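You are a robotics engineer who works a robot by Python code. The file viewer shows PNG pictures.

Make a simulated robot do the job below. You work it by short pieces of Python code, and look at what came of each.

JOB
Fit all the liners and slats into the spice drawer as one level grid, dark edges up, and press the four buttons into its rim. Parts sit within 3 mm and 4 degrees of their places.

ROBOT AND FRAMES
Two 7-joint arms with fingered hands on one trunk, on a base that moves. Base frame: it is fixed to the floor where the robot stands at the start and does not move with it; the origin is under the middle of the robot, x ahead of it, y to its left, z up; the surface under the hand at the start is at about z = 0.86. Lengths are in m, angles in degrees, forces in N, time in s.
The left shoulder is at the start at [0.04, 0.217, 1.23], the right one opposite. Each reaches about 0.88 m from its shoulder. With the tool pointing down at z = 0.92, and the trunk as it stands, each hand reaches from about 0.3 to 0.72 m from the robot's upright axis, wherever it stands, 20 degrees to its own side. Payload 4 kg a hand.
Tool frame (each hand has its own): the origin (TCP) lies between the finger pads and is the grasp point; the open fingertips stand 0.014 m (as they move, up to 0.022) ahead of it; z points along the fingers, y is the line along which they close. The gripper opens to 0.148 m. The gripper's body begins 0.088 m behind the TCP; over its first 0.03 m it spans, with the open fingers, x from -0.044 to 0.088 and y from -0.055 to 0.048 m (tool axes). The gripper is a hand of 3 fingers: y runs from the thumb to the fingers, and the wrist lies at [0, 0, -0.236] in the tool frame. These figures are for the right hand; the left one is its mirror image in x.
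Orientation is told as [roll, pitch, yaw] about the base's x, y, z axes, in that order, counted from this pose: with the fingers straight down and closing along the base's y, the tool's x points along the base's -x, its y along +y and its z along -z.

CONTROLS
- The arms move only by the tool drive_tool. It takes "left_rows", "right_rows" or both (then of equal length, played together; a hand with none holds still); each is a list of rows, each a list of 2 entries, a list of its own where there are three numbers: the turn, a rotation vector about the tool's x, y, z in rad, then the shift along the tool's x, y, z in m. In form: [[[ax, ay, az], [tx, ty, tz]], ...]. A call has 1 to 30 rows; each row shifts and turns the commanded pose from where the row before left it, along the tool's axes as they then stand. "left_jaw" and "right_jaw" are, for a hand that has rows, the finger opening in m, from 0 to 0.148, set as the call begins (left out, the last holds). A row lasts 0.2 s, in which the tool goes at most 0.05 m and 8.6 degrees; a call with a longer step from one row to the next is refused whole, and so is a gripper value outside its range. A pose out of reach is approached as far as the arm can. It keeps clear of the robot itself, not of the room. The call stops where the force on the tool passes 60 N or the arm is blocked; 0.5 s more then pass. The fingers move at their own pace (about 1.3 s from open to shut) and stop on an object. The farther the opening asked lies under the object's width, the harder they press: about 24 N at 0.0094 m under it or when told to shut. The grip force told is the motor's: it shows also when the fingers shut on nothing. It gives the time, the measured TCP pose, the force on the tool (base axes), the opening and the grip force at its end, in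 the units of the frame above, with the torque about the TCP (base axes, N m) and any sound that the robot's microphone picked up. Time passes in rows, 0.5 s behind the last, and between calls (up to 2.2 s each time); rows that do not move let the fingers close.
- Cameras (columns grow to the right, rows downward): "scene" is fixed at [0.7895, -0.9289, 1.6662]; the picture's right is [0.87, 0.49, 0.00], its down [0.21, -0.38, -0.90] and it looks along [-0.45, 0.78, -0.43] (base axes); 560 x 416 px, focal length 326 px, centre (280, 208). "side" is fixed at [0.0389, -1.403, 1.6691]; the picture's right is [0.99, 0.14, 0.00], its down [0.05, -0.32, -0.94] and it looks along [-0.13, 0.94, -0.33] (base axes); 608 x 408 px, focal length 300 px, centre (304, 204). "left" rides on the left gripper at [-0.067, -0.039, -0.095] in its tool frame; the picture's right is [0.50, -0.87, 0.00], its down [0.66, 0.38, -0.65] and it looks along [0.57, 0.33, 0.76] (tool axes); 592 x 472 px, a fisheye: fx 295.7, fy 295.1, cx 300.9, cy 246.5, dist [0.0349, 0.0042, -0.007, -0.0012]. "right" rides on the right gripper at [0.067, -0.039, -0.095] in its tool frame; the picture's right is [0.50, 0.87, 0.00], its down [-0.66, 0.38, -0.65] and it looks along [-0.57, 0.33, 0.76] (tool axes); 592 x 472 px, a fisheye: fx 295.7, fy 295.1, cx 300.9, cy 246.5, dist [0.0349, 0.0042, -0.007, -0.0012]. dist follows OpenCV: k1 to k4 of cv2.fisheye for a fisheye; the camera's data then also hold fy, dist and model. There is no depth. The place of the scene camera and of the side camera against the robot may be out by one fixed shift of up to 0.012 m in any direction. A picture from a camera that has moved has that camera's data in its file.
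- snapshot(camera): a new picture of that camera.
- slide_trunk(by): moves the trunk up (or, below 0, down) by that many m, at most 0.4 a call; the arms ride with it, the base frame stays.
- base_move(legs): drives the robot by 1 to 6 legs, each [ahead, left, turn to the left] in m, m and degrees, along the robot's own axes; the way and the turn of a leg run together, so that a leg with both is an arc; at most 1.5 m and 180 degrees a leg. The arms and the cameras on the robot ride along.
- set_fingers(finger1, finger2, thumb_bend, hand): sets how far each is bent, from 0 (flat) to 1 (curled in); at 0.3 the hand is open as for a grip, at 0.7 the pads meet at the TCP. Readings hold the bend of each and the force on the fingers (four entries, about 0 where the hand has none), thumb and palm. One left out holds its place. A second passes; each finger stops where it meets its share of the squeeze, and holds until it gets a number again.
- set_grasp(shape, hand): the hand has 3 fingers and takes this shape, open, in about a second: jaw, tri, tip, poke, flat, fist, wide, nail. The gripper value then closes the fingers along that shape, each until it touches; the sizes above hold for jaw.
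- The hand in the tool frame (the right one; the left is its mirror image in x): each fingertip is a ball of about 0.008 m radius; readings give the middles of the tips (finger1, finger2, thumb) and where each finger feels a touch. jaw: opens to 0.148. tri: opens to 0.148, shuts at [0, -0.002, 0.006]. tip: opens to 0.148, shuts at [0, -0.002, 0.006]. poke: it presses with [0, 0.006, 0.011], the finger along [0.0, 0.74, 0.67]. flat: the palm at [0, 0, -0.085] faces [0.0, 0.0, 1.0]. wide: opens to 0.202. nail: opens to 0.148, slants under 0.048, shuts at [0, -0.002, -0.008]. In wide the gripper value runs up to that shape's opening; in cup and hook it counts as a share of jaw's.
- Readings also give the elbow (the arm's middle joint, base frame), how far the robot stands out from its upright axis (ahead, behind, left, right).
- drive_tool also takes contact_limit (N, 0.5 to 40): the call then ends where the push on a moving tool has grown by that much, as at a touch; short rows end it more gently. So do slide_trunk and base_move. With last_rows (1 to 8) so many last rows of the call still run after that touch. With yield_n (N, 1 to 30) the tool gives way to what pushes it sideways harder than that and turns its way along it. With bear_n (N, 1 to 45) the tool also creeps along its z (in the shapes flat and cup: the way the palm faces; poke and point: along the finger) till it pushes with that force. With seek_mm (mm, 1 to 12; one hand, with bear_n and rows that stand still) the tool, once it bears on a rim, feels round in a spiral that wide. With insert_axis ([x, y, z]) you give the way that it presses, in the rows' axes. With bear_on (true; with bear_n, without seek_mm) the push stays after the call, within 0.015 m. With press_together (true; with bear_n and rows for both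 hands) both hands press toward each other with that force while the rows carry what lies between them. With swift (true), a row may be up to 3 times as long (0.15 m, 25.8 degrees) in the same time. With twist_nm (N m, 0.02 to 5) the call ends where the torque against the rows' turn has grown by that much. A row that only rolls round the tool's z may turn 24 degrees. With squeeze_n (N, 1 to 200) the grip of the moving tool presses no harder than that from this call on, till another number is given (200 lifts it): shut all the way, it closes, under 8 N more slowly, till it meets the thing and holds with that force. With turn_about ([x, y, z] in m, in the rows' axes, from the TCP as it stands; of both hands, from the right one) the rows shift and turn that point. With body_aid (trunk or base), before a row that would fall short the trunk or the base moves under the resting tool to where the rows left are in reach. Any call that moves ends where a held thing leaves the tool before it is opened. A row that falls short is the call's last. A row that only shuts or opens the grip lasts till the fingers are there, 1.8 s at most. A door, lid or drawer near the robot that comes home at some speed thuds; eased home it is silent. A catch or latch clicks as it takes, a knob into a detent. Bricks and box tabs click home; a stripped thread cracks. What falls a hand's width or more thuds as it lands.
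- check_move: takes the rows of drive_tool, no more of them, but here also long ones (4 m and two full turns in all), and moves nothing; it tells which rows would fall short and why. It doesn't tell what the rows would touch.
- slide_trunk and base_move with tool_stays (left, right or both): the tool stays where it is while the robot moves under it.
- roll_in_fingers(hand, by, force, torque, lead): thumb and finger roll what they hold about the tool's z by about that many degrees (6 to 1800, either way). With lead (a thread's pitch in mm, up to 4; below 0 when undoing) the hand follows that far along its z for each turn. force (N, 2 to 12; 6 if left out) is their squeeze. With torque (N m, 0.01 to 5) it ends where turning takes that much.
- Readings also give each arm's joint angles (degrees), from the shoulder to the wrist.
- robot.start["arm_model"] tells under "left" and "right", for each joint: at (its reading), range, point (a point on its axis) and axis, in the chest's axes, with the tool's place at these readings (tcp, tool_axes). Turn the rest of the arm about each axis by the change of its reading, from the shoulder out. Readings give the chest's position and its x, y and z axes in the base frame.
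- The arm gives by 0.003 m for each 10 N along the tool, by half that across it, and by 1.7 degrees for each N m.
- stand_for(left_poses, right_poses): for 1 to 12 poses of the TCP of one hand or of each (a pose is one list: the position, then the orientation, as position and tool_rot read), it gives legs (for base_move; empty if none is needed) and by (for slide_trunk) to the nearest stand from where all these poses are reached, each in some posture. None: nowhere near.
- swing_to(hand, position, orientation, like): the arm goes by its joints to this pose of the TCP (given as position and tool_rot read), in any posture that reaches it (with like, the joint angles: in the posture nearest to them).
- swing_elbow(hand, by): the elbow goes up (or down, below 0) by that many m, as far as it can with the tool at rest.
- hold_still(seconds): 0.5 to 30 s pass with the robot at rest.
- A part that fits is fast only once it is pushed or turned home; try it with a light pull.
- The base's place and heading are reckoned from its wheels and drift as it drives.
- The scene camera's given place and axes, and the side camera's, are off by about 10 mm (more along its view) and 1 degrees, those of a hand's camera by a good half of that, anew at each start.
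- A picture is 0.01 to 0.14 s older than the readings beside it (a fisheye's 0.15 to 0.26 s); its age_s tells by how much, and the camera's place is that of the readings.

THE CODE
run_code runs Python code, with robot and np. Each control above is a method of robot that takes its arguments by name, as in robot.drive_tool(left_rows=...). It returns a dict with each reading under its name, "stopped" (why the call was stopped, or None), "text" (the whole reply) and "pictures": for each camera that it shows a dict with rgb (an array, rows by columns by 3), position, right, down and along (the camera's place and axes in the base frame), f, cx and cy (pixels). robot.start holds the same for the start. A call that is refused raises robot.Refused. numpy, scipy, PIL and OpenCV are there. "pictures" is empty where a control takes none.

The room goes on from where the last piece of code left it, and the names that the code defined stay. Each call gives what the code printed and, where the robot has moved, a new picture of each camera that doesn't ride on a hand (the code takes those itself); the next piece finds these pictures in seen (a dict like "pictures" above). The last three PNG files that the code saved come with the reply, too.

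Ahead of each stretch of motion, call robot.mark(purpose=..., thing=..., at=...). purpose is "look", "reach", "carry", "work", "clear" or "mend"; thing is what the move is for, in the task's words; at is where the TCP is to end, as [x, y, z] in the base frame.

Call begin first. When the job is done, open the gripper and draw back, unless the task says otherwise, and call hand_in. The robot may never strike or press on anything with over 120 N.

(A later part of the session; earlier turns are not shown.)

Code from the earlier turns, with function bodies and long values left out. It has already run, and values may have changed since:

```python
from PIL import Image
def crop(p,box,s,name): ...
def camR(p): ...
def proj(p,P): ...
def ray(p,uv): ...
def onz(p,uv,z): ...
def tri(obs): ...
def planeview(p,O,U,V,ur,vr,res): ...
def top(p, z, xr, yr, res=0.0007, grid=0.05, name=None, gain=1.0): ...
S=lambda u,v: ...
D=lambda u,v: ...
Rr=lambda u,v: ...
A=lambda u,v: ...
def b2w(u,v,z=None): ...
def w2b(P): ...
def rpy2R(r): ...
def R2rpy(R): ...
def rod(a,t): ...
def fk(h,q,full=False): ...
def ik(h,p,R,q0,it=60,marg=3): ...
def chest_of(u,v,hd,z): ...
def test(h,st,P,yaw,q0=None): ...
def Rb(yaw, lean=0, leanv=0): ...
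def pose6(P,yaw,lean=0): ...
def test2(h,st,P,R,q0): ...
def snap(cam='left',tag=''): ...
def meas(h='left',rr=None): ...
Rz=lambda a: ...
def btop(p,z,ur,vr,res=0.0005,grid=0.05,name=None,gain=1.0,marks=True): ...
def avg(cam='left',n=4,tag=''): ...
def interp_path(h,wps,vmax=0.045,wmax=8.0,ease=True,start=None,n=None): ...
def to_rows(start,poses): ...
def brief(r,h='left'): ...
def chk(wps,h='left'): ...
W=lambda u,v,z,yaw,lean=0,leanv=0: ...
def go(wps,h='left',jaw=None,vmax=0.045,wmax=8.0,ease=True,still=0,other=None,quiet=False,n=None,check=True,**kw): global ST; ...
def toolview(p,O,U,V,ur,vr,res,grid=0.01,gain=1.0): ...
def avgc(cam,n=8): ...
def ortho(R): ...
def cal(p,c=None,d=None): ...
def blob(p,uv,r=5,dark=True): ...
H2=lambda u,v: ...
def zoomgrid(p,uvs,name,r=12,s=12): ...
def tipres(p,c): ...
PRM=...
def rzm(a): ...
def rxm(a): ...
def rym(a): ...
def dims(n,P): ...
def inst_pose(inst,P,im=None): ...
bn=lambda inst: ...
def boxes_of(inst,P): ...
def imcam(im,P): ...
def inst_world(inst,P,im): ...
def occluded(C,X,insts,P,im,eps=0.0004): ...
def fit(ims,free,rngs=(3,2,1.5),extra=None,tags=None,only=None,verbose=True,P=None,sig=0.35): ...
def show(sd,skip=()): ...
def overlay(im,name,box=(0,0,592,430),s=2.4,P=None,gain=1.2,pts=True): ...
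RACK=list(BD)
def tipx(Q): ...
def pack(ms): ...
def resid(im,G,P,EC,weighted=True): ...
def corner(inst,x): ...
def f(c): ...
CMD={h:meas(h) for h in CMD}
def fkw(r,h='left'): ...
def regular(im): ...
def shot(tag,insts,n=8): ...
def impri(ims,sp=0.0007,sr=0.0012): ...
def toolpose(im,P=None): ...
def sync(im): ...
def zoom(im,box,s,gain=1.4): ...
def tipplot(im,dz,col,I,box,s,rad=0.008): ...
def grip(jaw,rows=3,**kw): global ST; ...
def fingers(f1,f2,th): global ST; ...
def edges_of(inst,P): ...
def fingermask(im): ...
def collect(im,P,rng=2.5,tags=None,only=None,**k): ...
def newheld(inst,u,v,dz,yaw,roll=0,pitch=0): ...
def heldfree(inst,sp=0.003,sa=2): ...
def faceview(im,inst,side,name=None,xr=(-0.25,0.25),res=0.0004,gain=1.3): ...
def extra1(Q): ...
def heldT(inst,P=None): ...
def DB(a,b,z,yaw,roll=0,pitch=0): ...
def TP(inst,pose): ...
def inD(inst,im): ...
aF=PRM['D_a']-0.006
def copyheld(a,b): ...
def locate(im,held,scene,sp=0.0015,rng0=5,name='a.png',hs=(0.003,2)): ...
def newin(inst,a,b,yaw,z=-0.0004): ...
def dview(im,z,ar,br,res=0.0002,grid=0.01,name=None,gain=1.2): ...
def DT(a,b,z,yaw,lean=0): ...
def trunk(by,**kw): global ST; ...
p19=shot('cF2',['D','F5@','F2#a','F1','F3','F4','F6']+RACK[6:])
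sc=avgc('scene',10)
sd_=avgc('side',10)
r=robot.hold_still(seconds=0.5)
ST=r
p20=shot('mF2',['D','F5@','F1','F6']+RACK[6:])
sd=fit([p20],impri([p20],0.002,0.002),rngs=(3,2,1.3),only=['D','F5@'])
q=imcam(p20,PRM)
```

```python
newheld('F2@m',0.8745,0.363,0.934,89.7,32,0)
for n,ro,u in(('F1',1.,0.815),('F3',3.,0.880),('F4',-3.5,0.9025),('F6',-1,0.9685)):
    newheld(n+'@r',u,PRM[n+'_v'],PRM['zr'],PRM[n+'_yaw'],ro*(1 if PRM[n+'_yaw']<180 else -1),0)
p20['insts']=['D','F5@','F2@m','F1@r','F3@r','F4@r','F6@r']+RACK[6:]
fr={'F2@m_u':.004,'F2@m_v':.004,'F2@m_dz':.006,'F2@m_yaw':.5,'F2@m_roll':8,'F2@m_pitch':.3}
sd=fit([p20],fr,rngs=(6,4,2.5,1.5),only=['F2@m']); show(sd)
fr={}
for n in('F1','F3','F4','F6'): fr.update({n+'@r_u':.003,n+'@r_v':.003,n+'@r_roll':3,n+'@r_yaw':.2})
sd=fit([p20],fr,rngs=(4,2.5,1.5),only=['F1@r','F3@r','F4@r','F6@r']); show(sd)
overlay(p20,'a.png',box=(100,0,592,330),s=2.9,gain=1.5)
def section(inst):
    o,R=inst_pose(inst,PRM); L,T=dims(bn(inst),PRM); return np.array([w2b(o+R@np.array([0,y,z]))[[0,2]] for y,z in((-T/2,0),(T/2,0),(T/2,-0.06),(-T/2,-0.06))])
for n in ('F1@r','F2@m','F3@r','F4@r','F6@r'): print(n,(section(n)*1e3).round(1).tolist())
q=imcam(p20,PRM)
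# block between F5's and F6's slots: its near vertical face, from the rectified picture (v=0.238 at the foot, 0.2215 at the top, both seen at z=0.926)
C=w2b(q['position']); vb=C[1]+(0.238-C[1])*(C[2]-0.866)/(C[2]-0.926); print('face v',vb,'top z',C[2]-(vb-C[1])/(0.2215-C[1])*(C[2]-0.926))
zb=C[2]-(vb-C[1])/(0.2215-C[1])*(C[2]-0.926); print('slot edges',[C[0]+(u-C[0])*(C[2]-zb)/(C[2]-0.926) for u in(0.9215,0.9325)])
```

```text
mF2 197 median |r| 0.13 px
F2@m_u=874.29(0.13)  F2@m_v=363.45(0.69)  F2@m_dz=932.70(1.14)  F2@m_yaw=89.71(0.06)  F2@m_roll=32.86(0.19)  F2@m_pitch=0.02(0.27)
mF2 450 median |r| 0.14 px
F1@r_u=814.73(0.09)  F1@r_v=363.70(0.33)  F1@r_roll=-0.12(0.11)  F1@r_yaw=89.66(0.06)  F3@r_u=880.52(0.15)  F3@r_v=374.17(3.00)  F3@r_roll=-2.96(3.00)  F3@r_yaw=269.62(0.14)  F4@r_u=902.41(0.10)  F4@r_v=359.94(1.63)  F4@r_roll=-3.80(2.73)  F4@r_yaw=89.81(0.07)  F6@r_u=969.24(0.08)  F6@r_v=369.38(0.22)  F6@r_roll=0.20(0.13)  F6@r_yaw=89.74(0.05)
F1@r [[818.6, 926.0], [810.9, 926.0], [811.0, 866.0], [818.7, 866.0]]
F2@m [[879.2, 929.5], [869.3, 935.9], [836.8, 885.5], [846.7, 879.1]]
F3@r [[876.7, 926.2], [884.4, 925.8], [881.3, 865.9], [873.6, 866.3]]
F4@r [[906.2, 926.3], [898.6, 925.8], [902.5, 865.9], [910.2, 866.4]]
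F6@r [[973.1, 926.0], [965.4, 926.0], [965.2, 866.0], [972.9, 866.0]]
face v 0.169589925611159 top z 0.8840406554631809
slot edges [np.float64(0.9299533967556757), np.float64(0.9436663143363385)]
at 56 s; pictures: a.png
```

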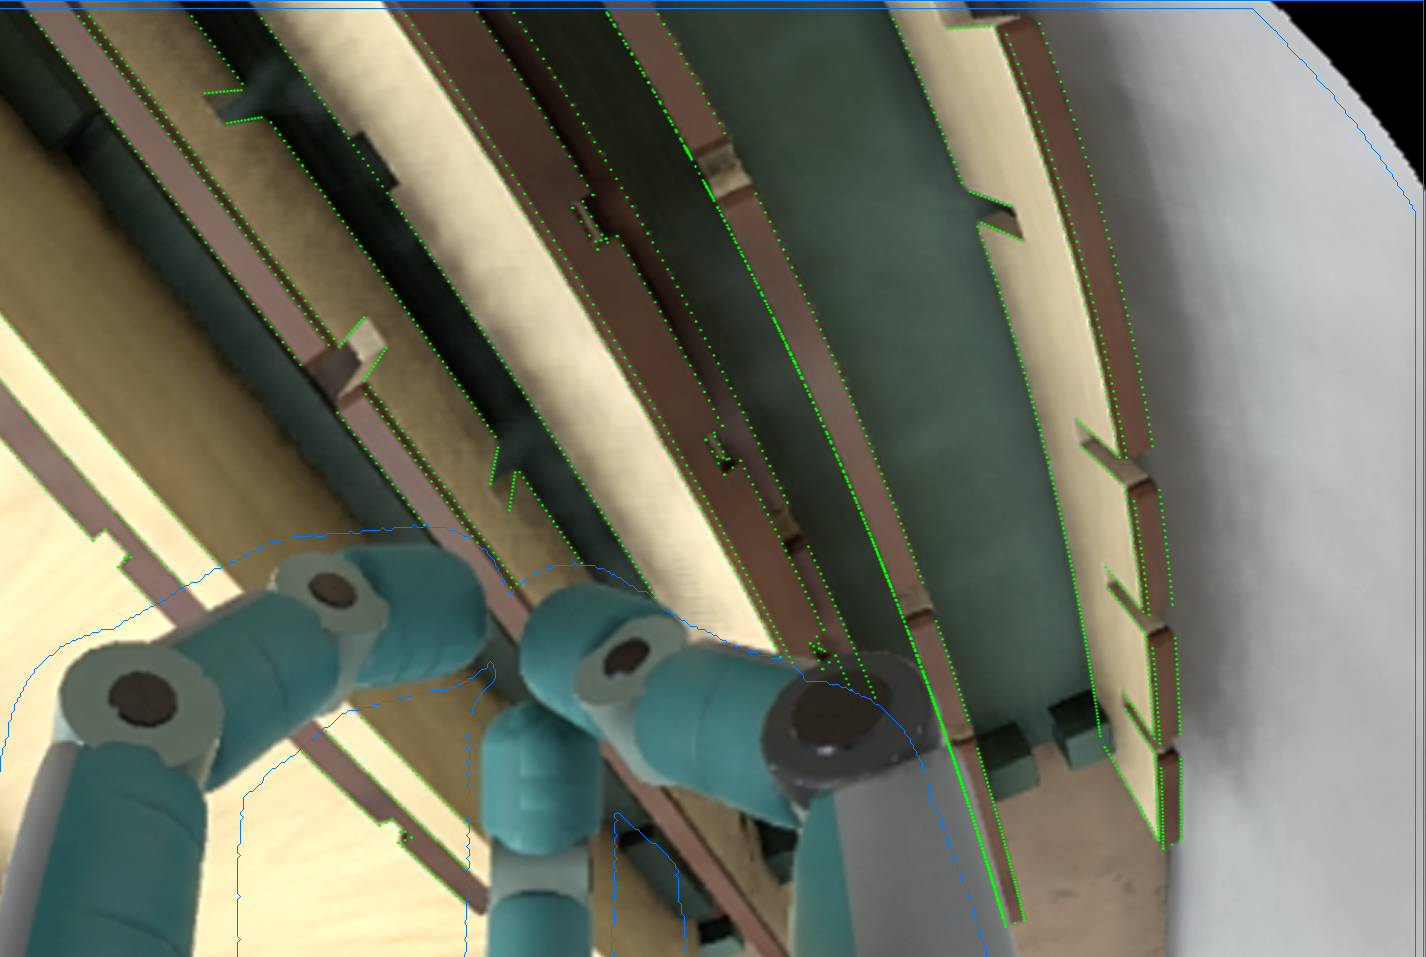

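```python
sync(p20)
def TH_(u,z,v=0.369,lean=-8,tip=(0,-0.033,0.006)):
    R=Rb(89.7,lean); return b2w(u,v,z)-R@np.array(tip),R
robot.mark(purpose='mend',thing='second long liner, slipped and leaning in the rack',at=list(TH_(0.866,0.935)[0]))
r=go([TH_(0.889,0.950)],jaw=0.051,vmax=0.015,wmax=2.5)
print(r['left_fingertips'])
p21=shot('mF2b',['D','F5@','F2@m','F1@r','F3@r','F4@r','F6@r'])
sd=fit([p21],impri([p21],0.0015,0.002),rngs=(3,2,1.3)); show(sd); sync(p21); overlay(p21,'a.png')
tp,tR=CMD['left']; print([w2b(tp+tR@np.array(t)) for t in r['left_fingertips']])
```

```text
sync: moved the commanded pose by [-0.6 -0.7  0.5] [0.11 0.01 0.05]
t 57.3 stop=None  uvz [0.8574 0.3689 0.9607] rpy [ 7.8  0.3 89.7]  err mm [ 0.3 -0.3  0.2] deg [-0.26 -0.2  -0.  ]
   F [-0.4  1.  -0.1] M [-0.02  0.    0.  ] w 0.0494 gf 0.1 ff [0.0, 0.0, 0.0, 0.0, 0.0, 0.1] q [96.2, 76.9, -123.5, 57.2, -97.8, 89.9, -16.8] chest z 1.2961
   >> left joints allow a turn about the tool's z of: [150.0, -190.0]
[[-0.0277, 0.0172, 0.0057], [0.0289, 0.0169, 0.006], [0.0006, -0.0322, 0.0069]]
mF2b 905 median |r| 0.20 px
i_mF2b_0=0.06(0.02)  i_mF2b_1=0.05(0.02)  i_mF2b_2=-0.09(0.02)  i_mF2b_3=-1.04(0.05)  i_mF2b_4=-1.05(0.11)  i_mF2b_5=0.93(0.05)
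sync: moved the commanded pose by [-0.3 -1.2 -0.5] [-0.14 -0.18 -0.08]
[array([0.8392, 0.3958, 0.9566]), array([0.8391, 0.3392, 0.9565]), array([0.8878, 0.3672, 0.9488])]
at 57 s; pictures: scene, side, a.png
```

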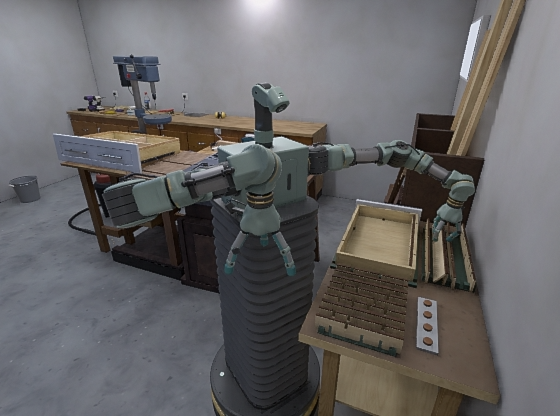

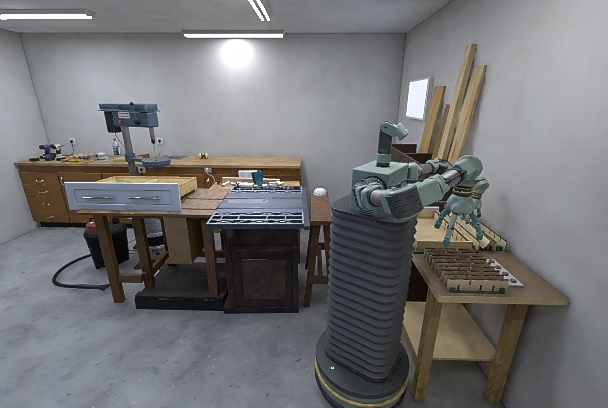

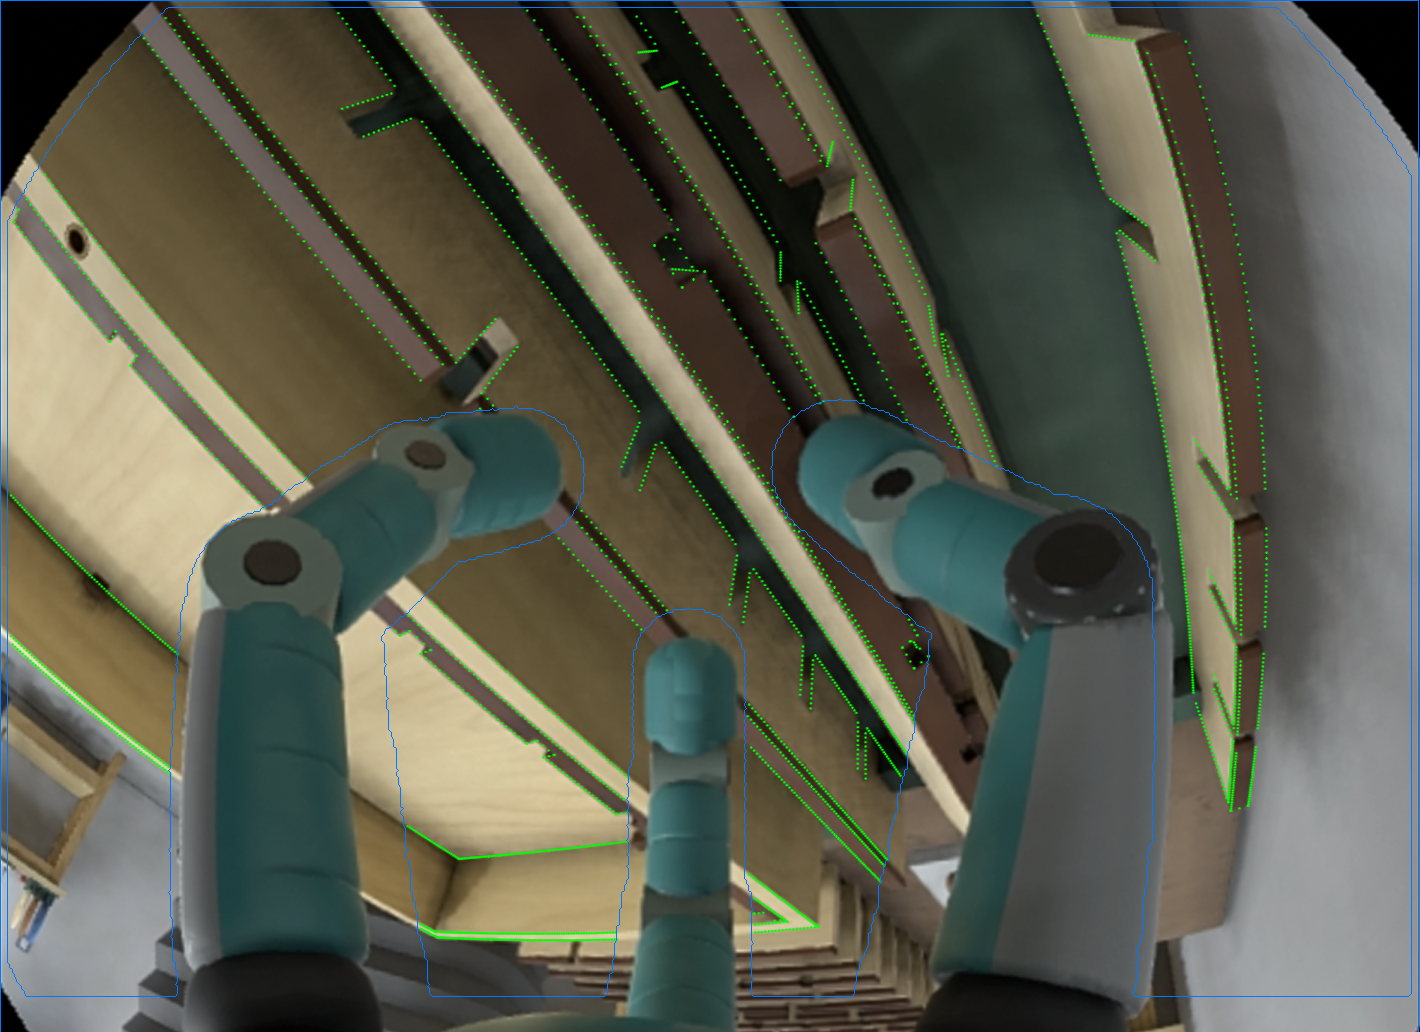

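```python
tipT=(0,-0.0324,0.0065)
T_=lambda u,z:TH_(u,z,tip=tipT)
r=go([T_(0.8885,0.9335),T_(0.8835,0.9330)],vmax=0.004,ease=False,contact_limit=3.5); print(r['left_fingertips'],r.get('left_touch'))
r=go([T_(0.8795,0.9355),T_(0.874,0.9388)],vmax=0.002,ease=False,contact_limit=6); print(r['left_fingertips'],r.get('left_touch'))
p22=shot('mF2c',['D','F5@','F1@r','F4@r','F6@r'])
Image.fromarray(zoom(p22,np.array([0,0,592,430]),2.3,1.5)).save('a.png')
```

```text
t 59.2 stop=None  uvz [0.8545 0.3699 0.945 ] rpy [ 8.2 -0.1 89.7]  err mm [2.2 0.7 1.1] deg [ 0.14  0.2  -0.  ]
   F [1.4 0.  0.7] M [-0.   -0.04 -0.01] w 0.0521 gf 0.1 ff [0.0, 0.1, 0.1, 0.0, 0.8, 0.1] q [93.1, 76.5, -123.0, 57.0, -96.0, 87.3, -15.9] chest z 1.2957
   >> left joints allow a turn about the tool's z of: [150.0, -190.0]
[[-0.0277, 0.0172, 0.0057], [0.0289, 0.0169, 0.006], [-0.0001, -0.0359, 0.0061]] [None, None, [0.0001, -0.0292, 0.0095]]
t 60.9 stop=None  uvz [0.8441 0.3697 0.9485] rpy [ 8.2 -0.1 89.7]  err mm [ 1.3  0.5 -1.2] deg [ 0.14  0.2  -0.  ]
   F [-0.1 -1.1  0.4] M [0.03 0.01 0.03] w 0.0501 gf 0.1 ff [0.0, 0.1, 0.0, 0.0, 0.5, 0.0] q [95.3, 78.8, -123.0, 61.4, -99.0, 88.2, -13.7] chest z 1.2957
   >> left joints allow a turn about the tool's z of: [150.0, -180.0]
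[[-0.0277, 0.0172, 0.0057], [0.0289, 0.0169, 0.006], [-0.0002, -0.0329, 0.0065]] [None, None, [-0.0001, -0.0263, 0.0067]]
at 61 s; pictures: scene, side, a.png
```

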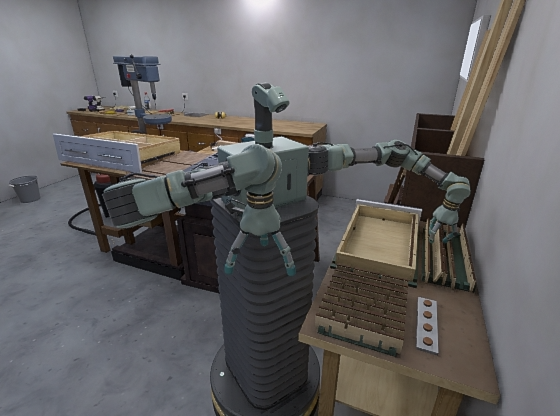

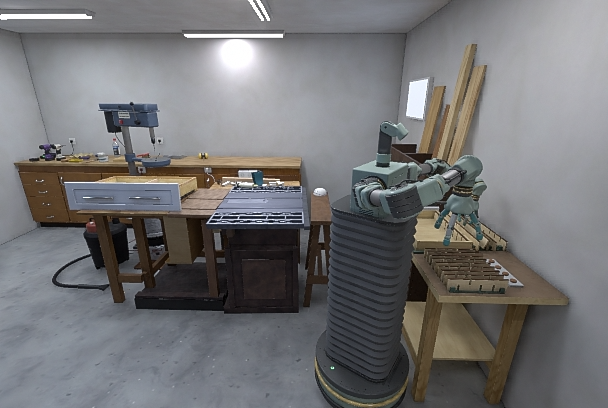

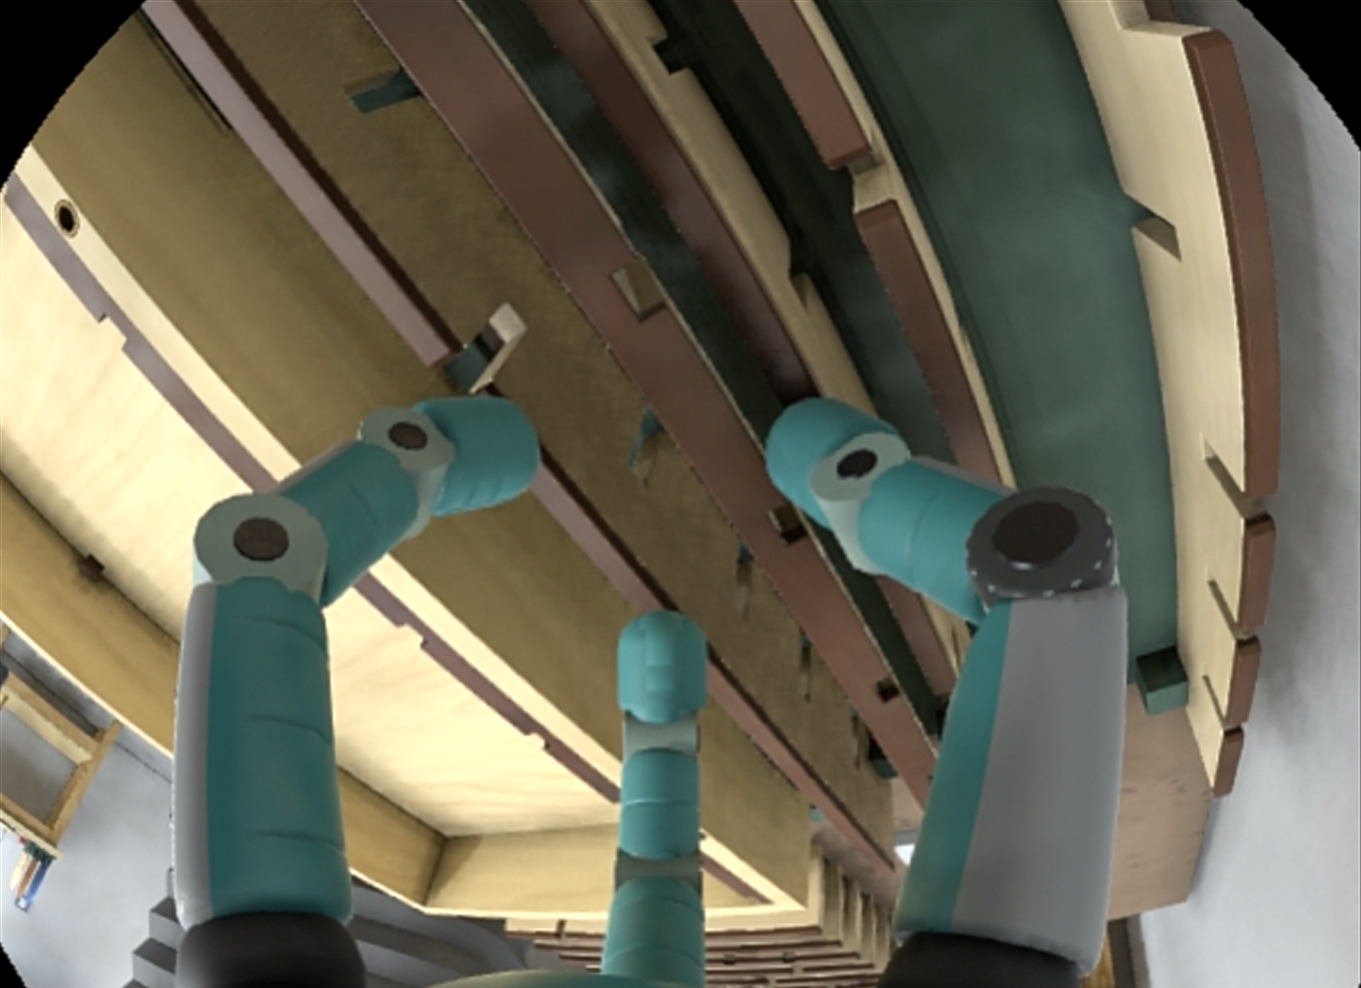

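```python
r=go([T_(0.868,0.937),TH_(0.8625,0.931,lean=-6,tip=tipT),TH_(0.8595,0.9255,lean=-4,tip=tipT)],vmax=0.0025,wmax=1,ease=False,contact_limit=5); print(r['left_fingertips'],r.get('left_touch'))
newheld('F2@n',0.846,0.3635,0.926,89.7,1,0)
p23=shot('mF2d',['D','F5@','F2@n','F1@r','F3@r','F4@r','F6@r'])
sd=fit([p23],impri([p23],0.0015,0.002),rngs=(4,3,2,1.3),only=['D','F5@','F4@r','F6@r']); show(sd)
overlay(p23,'a.png',gain=1.5);
```

```text
t 63.4 stop=stopped in row 10 (left hand): the force on the tool changed by as much as was asked; the commanded pose now lies on the row's line, as far along as the tool got  uvz [0.8313 0.3696 0.9398] rpy [ 5.4  0.3 89.9]  err mm [3.7 0.4 5.6] deg [-0.27  1.4   0.2 ]
   F [ 0.2 -0.2  1.4] M [0.03 0.02 0.02] w 0.0511 gf 0.1 ff [1.1, 0.3, 0.0, 0.0, 0.3, 0.0] q [95.3, 83.0, -121.9, 68.9, -101.4, 83.6, -7.6] chest z 1.2957
   >> left joints allow a turn about the tool's z of: [160.0, -180.0]
   >> stopped in row 10 (left hand): the force on the tool changed by as much as was asked; the commanded pose now lies on the row's line, as far along as the tool got
[[-0.0277, 0.0172, 0.0057], [0.0289, 0.0169, 0.006], [-0.0002, -0.0329, 0.0065]] [[-0.0309, 0.0125, 0.015], None, [0.0003, -0.026, 0.0058]]
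mF2d 565 median |r| 0.18 px
i_mF2d_0=0.15(0.02)  i_mF2d_1=-0.07(0.03)  i_mF2d_2=-0.07(0.02)  i_mF2d_3=-1.73(0.06)  i_mF2d_4=-0.89(0.12)  i_mF2d_5=1.06(0.04)
at 63 s; pictures: scene, side, a.png
```

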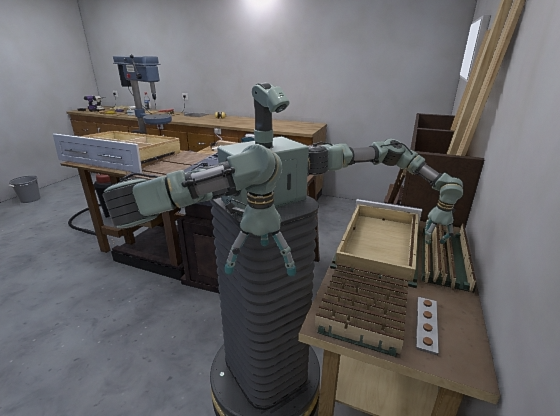

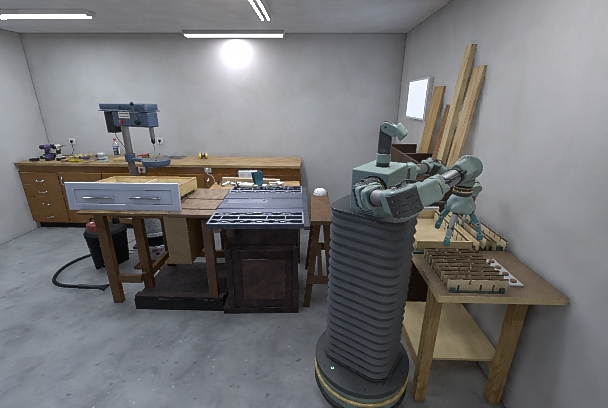

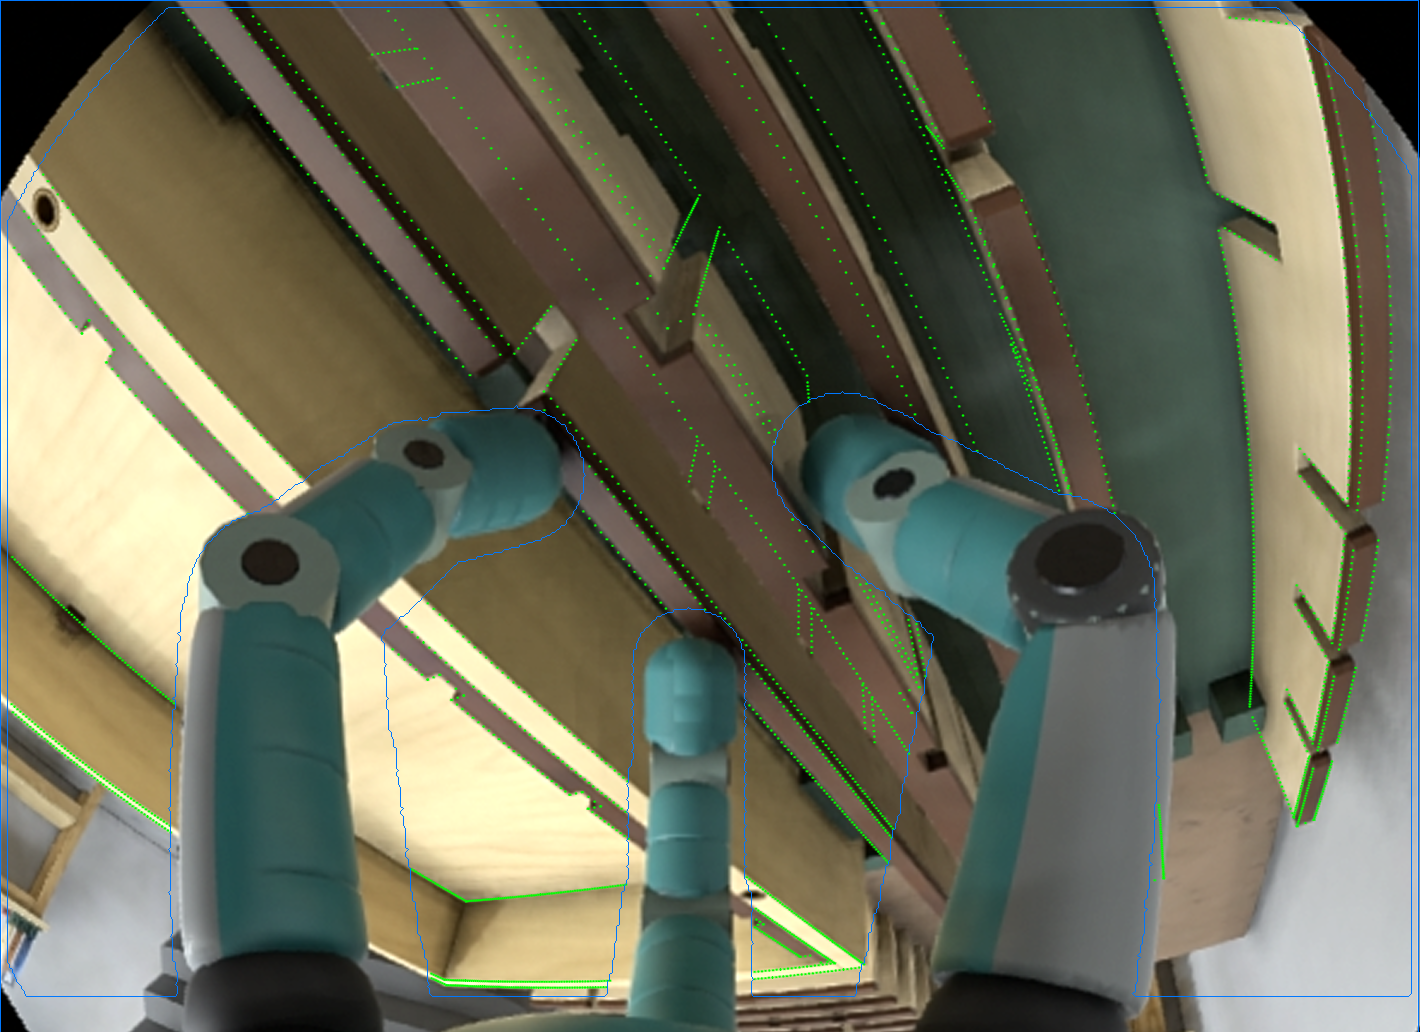

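```python
best=None
for z0,u0,ro in [(0.943,0.849,8),(0.939,0.849,8),(0.943,0.848,5)]:
    newheld('F2@n',u0,0.3635,z0,89.7,ro,0)
    sd=fit([p23],{'F2@n_u':.004,'F2@n_v':.002,'F2@n_dz':.008,'F2@n_yaw':.7,'F2@n_roll':6,'F2@n_pitch':1},rngs=(10,6,4,2.5,1.5),only=['F2@n']); show(sd); print((section('F2@n')*1e3).round(1).tolist())
overlay(p23,'a.png',gain=1.5); sync(p23); print(w2b(CMD['left'][0]))
sc=avgc('scene',10); crop({'rgb':np.clip(sc['rgb']*1.4,0,255).astype(np.uint8)},(405,200,495,305),10,'b.png')
```

```text
mF2d 99 median |r| 0.07 px
F2@n_u=851.72(0.36)  F2@n_v=365.83(0.30)  F2@n_dz=951.20(0.88)  F2@n_yaw=89.61(0.27)  F2@n_roll=8.27(0.13)  F2@n_pitch=-0.20(0.62)
[[857.5, 950.4], [845.9, 952.0], [837.3, 892.7], [848.9, 891.0]]
mF2d 131 median |r| 0.07 px
F2@n_u=851.98(0.26)  F2@n_v=366.02(0.28)  F2@n_dz=951.82(0.71)  F2@n_yaw=89.67(0.17)  F2@n_roll=6.82(0.09)  F2@n_pitch=-0.08(0.44)
[[857.8, 951.1], [846.1, 952.5], [839.0, 892.9], [850.7, 891.5]]
mF2d 197 median |r| 0.12 px
F2@n_u=848.86(0.15)  F2@n_v=364.36(0.23)  F2@n_dz=945.45(0.43)  F2@n_yaw=89.65(0.08)  F2@n_roll=5.32(0.09)  F2@n_pitch=-0.08(0.24)
[[854.7, 944.9], [843.0, 946.0], [837.4, 886.3], [849.2, 885.2]]
sync: moved the commanded pose by [-1.5  0.4  0.9] [ 0.26 -0.08 -0.12]
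[0.8299 0.37   0.9407]
at 63 s; pictures: a.png, b.png
```

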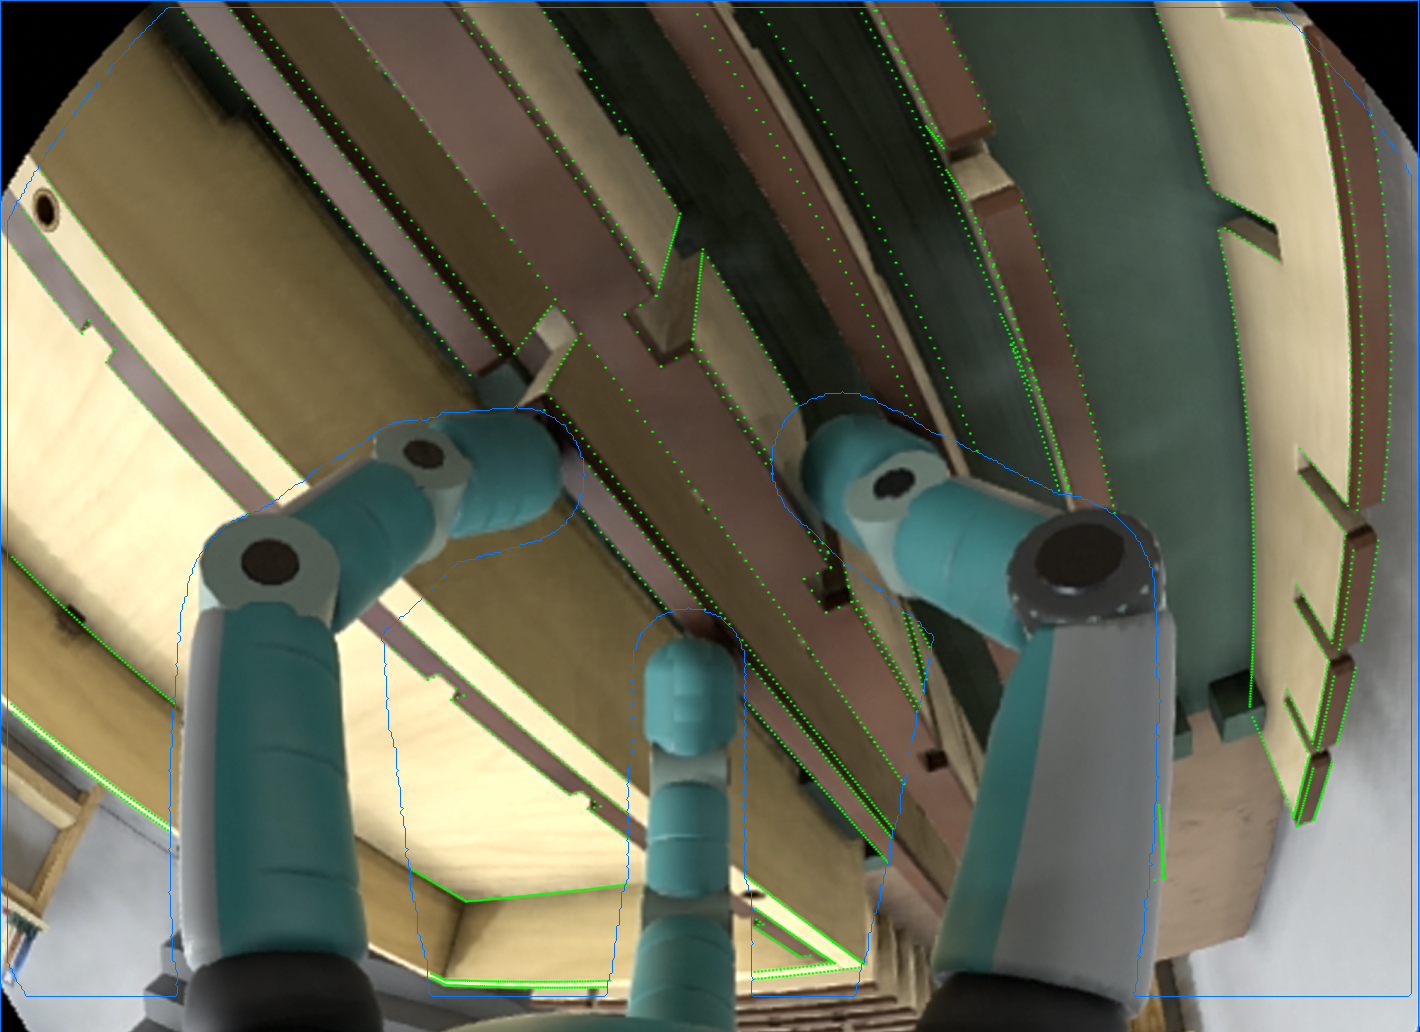

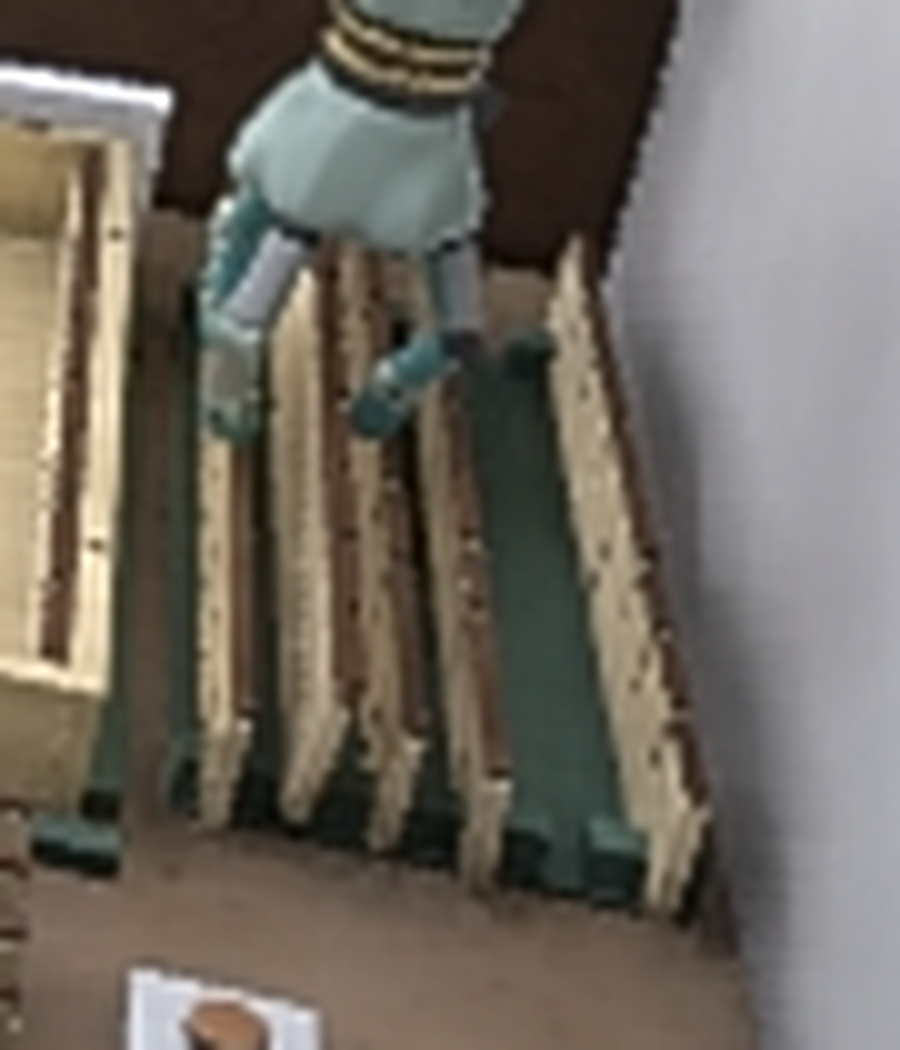

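```python
r=go([W(0.839,0.3695,0.942,89.7,-5),W(0.8432,0.369,0.9378,89.7,-5)],jaw=0.027,n=4,ease=False); print(r['left_fingertips'],r.get('left_touch'))
p24=shot('mF2e',['D','F5@','F2@n','F1@r','F4@r','F6@r'])
sd=fit([p24],impri([p24],0.0015,0.002),rngs=(4,3,2,1.3),only=['D','F5@','F4@r','F6@r']); show(sd)
overlay(p24,'a.png',gain=1.5);
```

```text
t 64.8 stop=None  uvz [0.8448 0.3698 0.9371] rpy [ 4.5 -0.3 89.8]  err mm [ 1.6  0.8 -0.7] deg [ 0.32 -0.5   0.1 ]
   F [ 0.2 -0.8  0.6] M [ 0.03  0.01 -0.01] w 0.0253 gf 1.8 ff [0.0, 0.0, 0.1, 0.1, 0.4, 0.0] q [93.6, 80.8, -121.6, 65.5, -99.4, 82.0, -8.5] chest z 1.2957
   >> left joints allow a turn about the tool's z of: [160.0, -180.0]
[[-0.0149, 0.0083, 0.0041], [0.015, 0.0083, 0.0035], [-0.0007, -0.0186, 0.0042]] None
mF2e 552 median |r| 0.18 px
i_mF2e_0=0.02(0.03)  i_mF2e_1=-0.03(0.03)  i_mF2e_2=0.08(0.02)  i_mF2e_3=-1.27(0.05)  i_mF2e_4=-0.40(0.12)  i_mF2e_5=1.86(0.04)
at 65 s; pictures: scene, side, a.png
```

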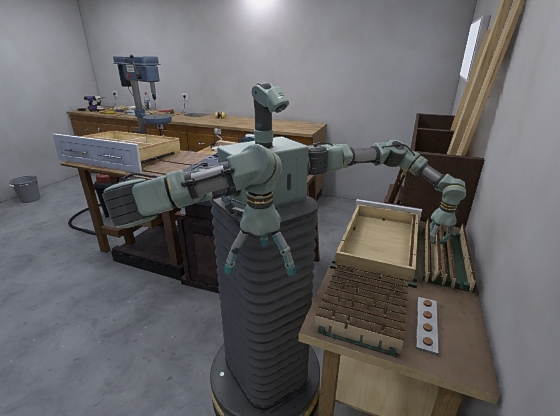

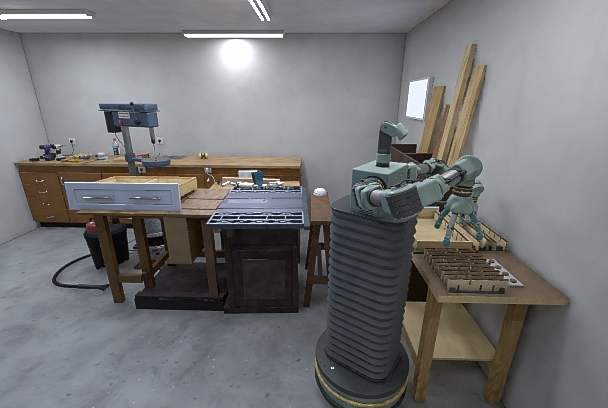

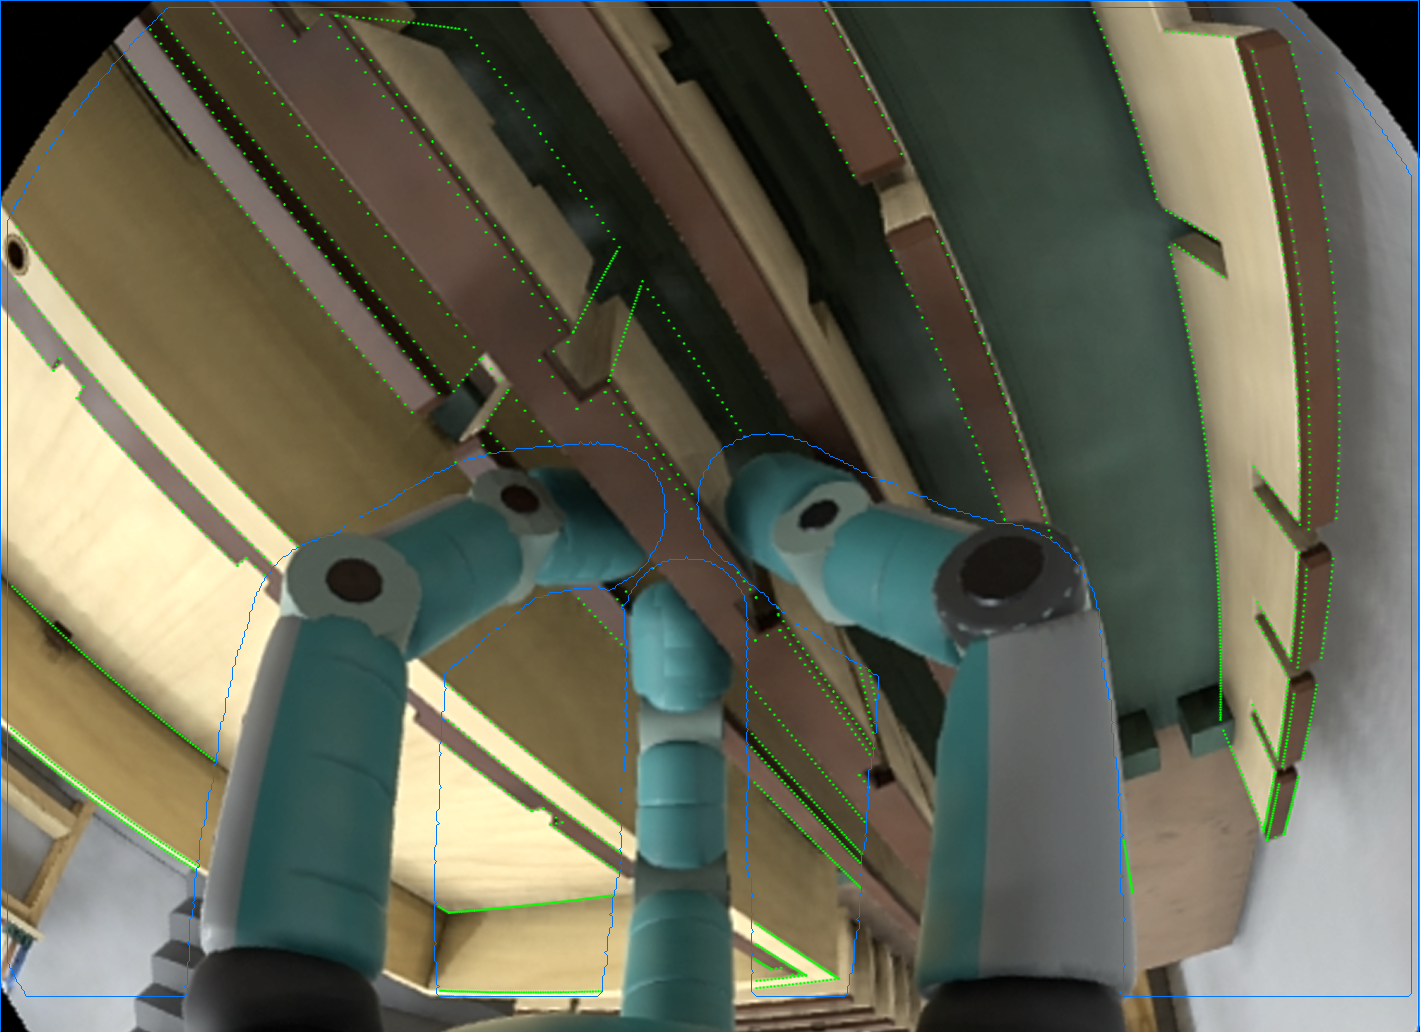

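```python
newheld('F2@o',0.8505,0.3645,0.945,89.7,12,0); p24['insts'][2]='F2@o'
sd=fit([p24],{'F2@o_u':.004,'F2@o_v':.002,'F2@o_dz':.003,'F2@o_yaw':.7,'F2@o_roll':6,'F2@o_pitch':.5},rngs=(6,4,2.5,1.5),only=['F2@o']); show(sd); print((section('F2@o')*1e3).round(1).tolist())
overlay(p24,'a.png',gain=1.5); sync(p24); tp,tR=CMD['left']; print(w2b(tp),[w2b(tp+tR@np.array(t)) for t in p24['tips']])
```

```text
mF2e 138 median |r| 0.10 px
F2@o_u=853.65(0.30)  F2@o_v=366.19(0.28)  F2@o_dz=951.09(0.63)  F2@o_yaw=89.75(0.17)  F2@o_roll=13.71(0.09)  F2@o_pitch=-0.19(0.34)
[[859.4, 949.7], [847.9, 952.5], [833.7, 894.2], [845.1, 891.4]]
sync: moved the commanded pose by [ 0.5 -0.   0.7] [ 0.31 -0.49  0.13]
[0.8437 0.369  0.9385] [array([0.8352, 0.3839, 0.9352]), array([0.8351, 0.354 , 0.9356]), array([0.8619, 0.3697, 0.9329])]
at 65 s; pictures: a.png
```

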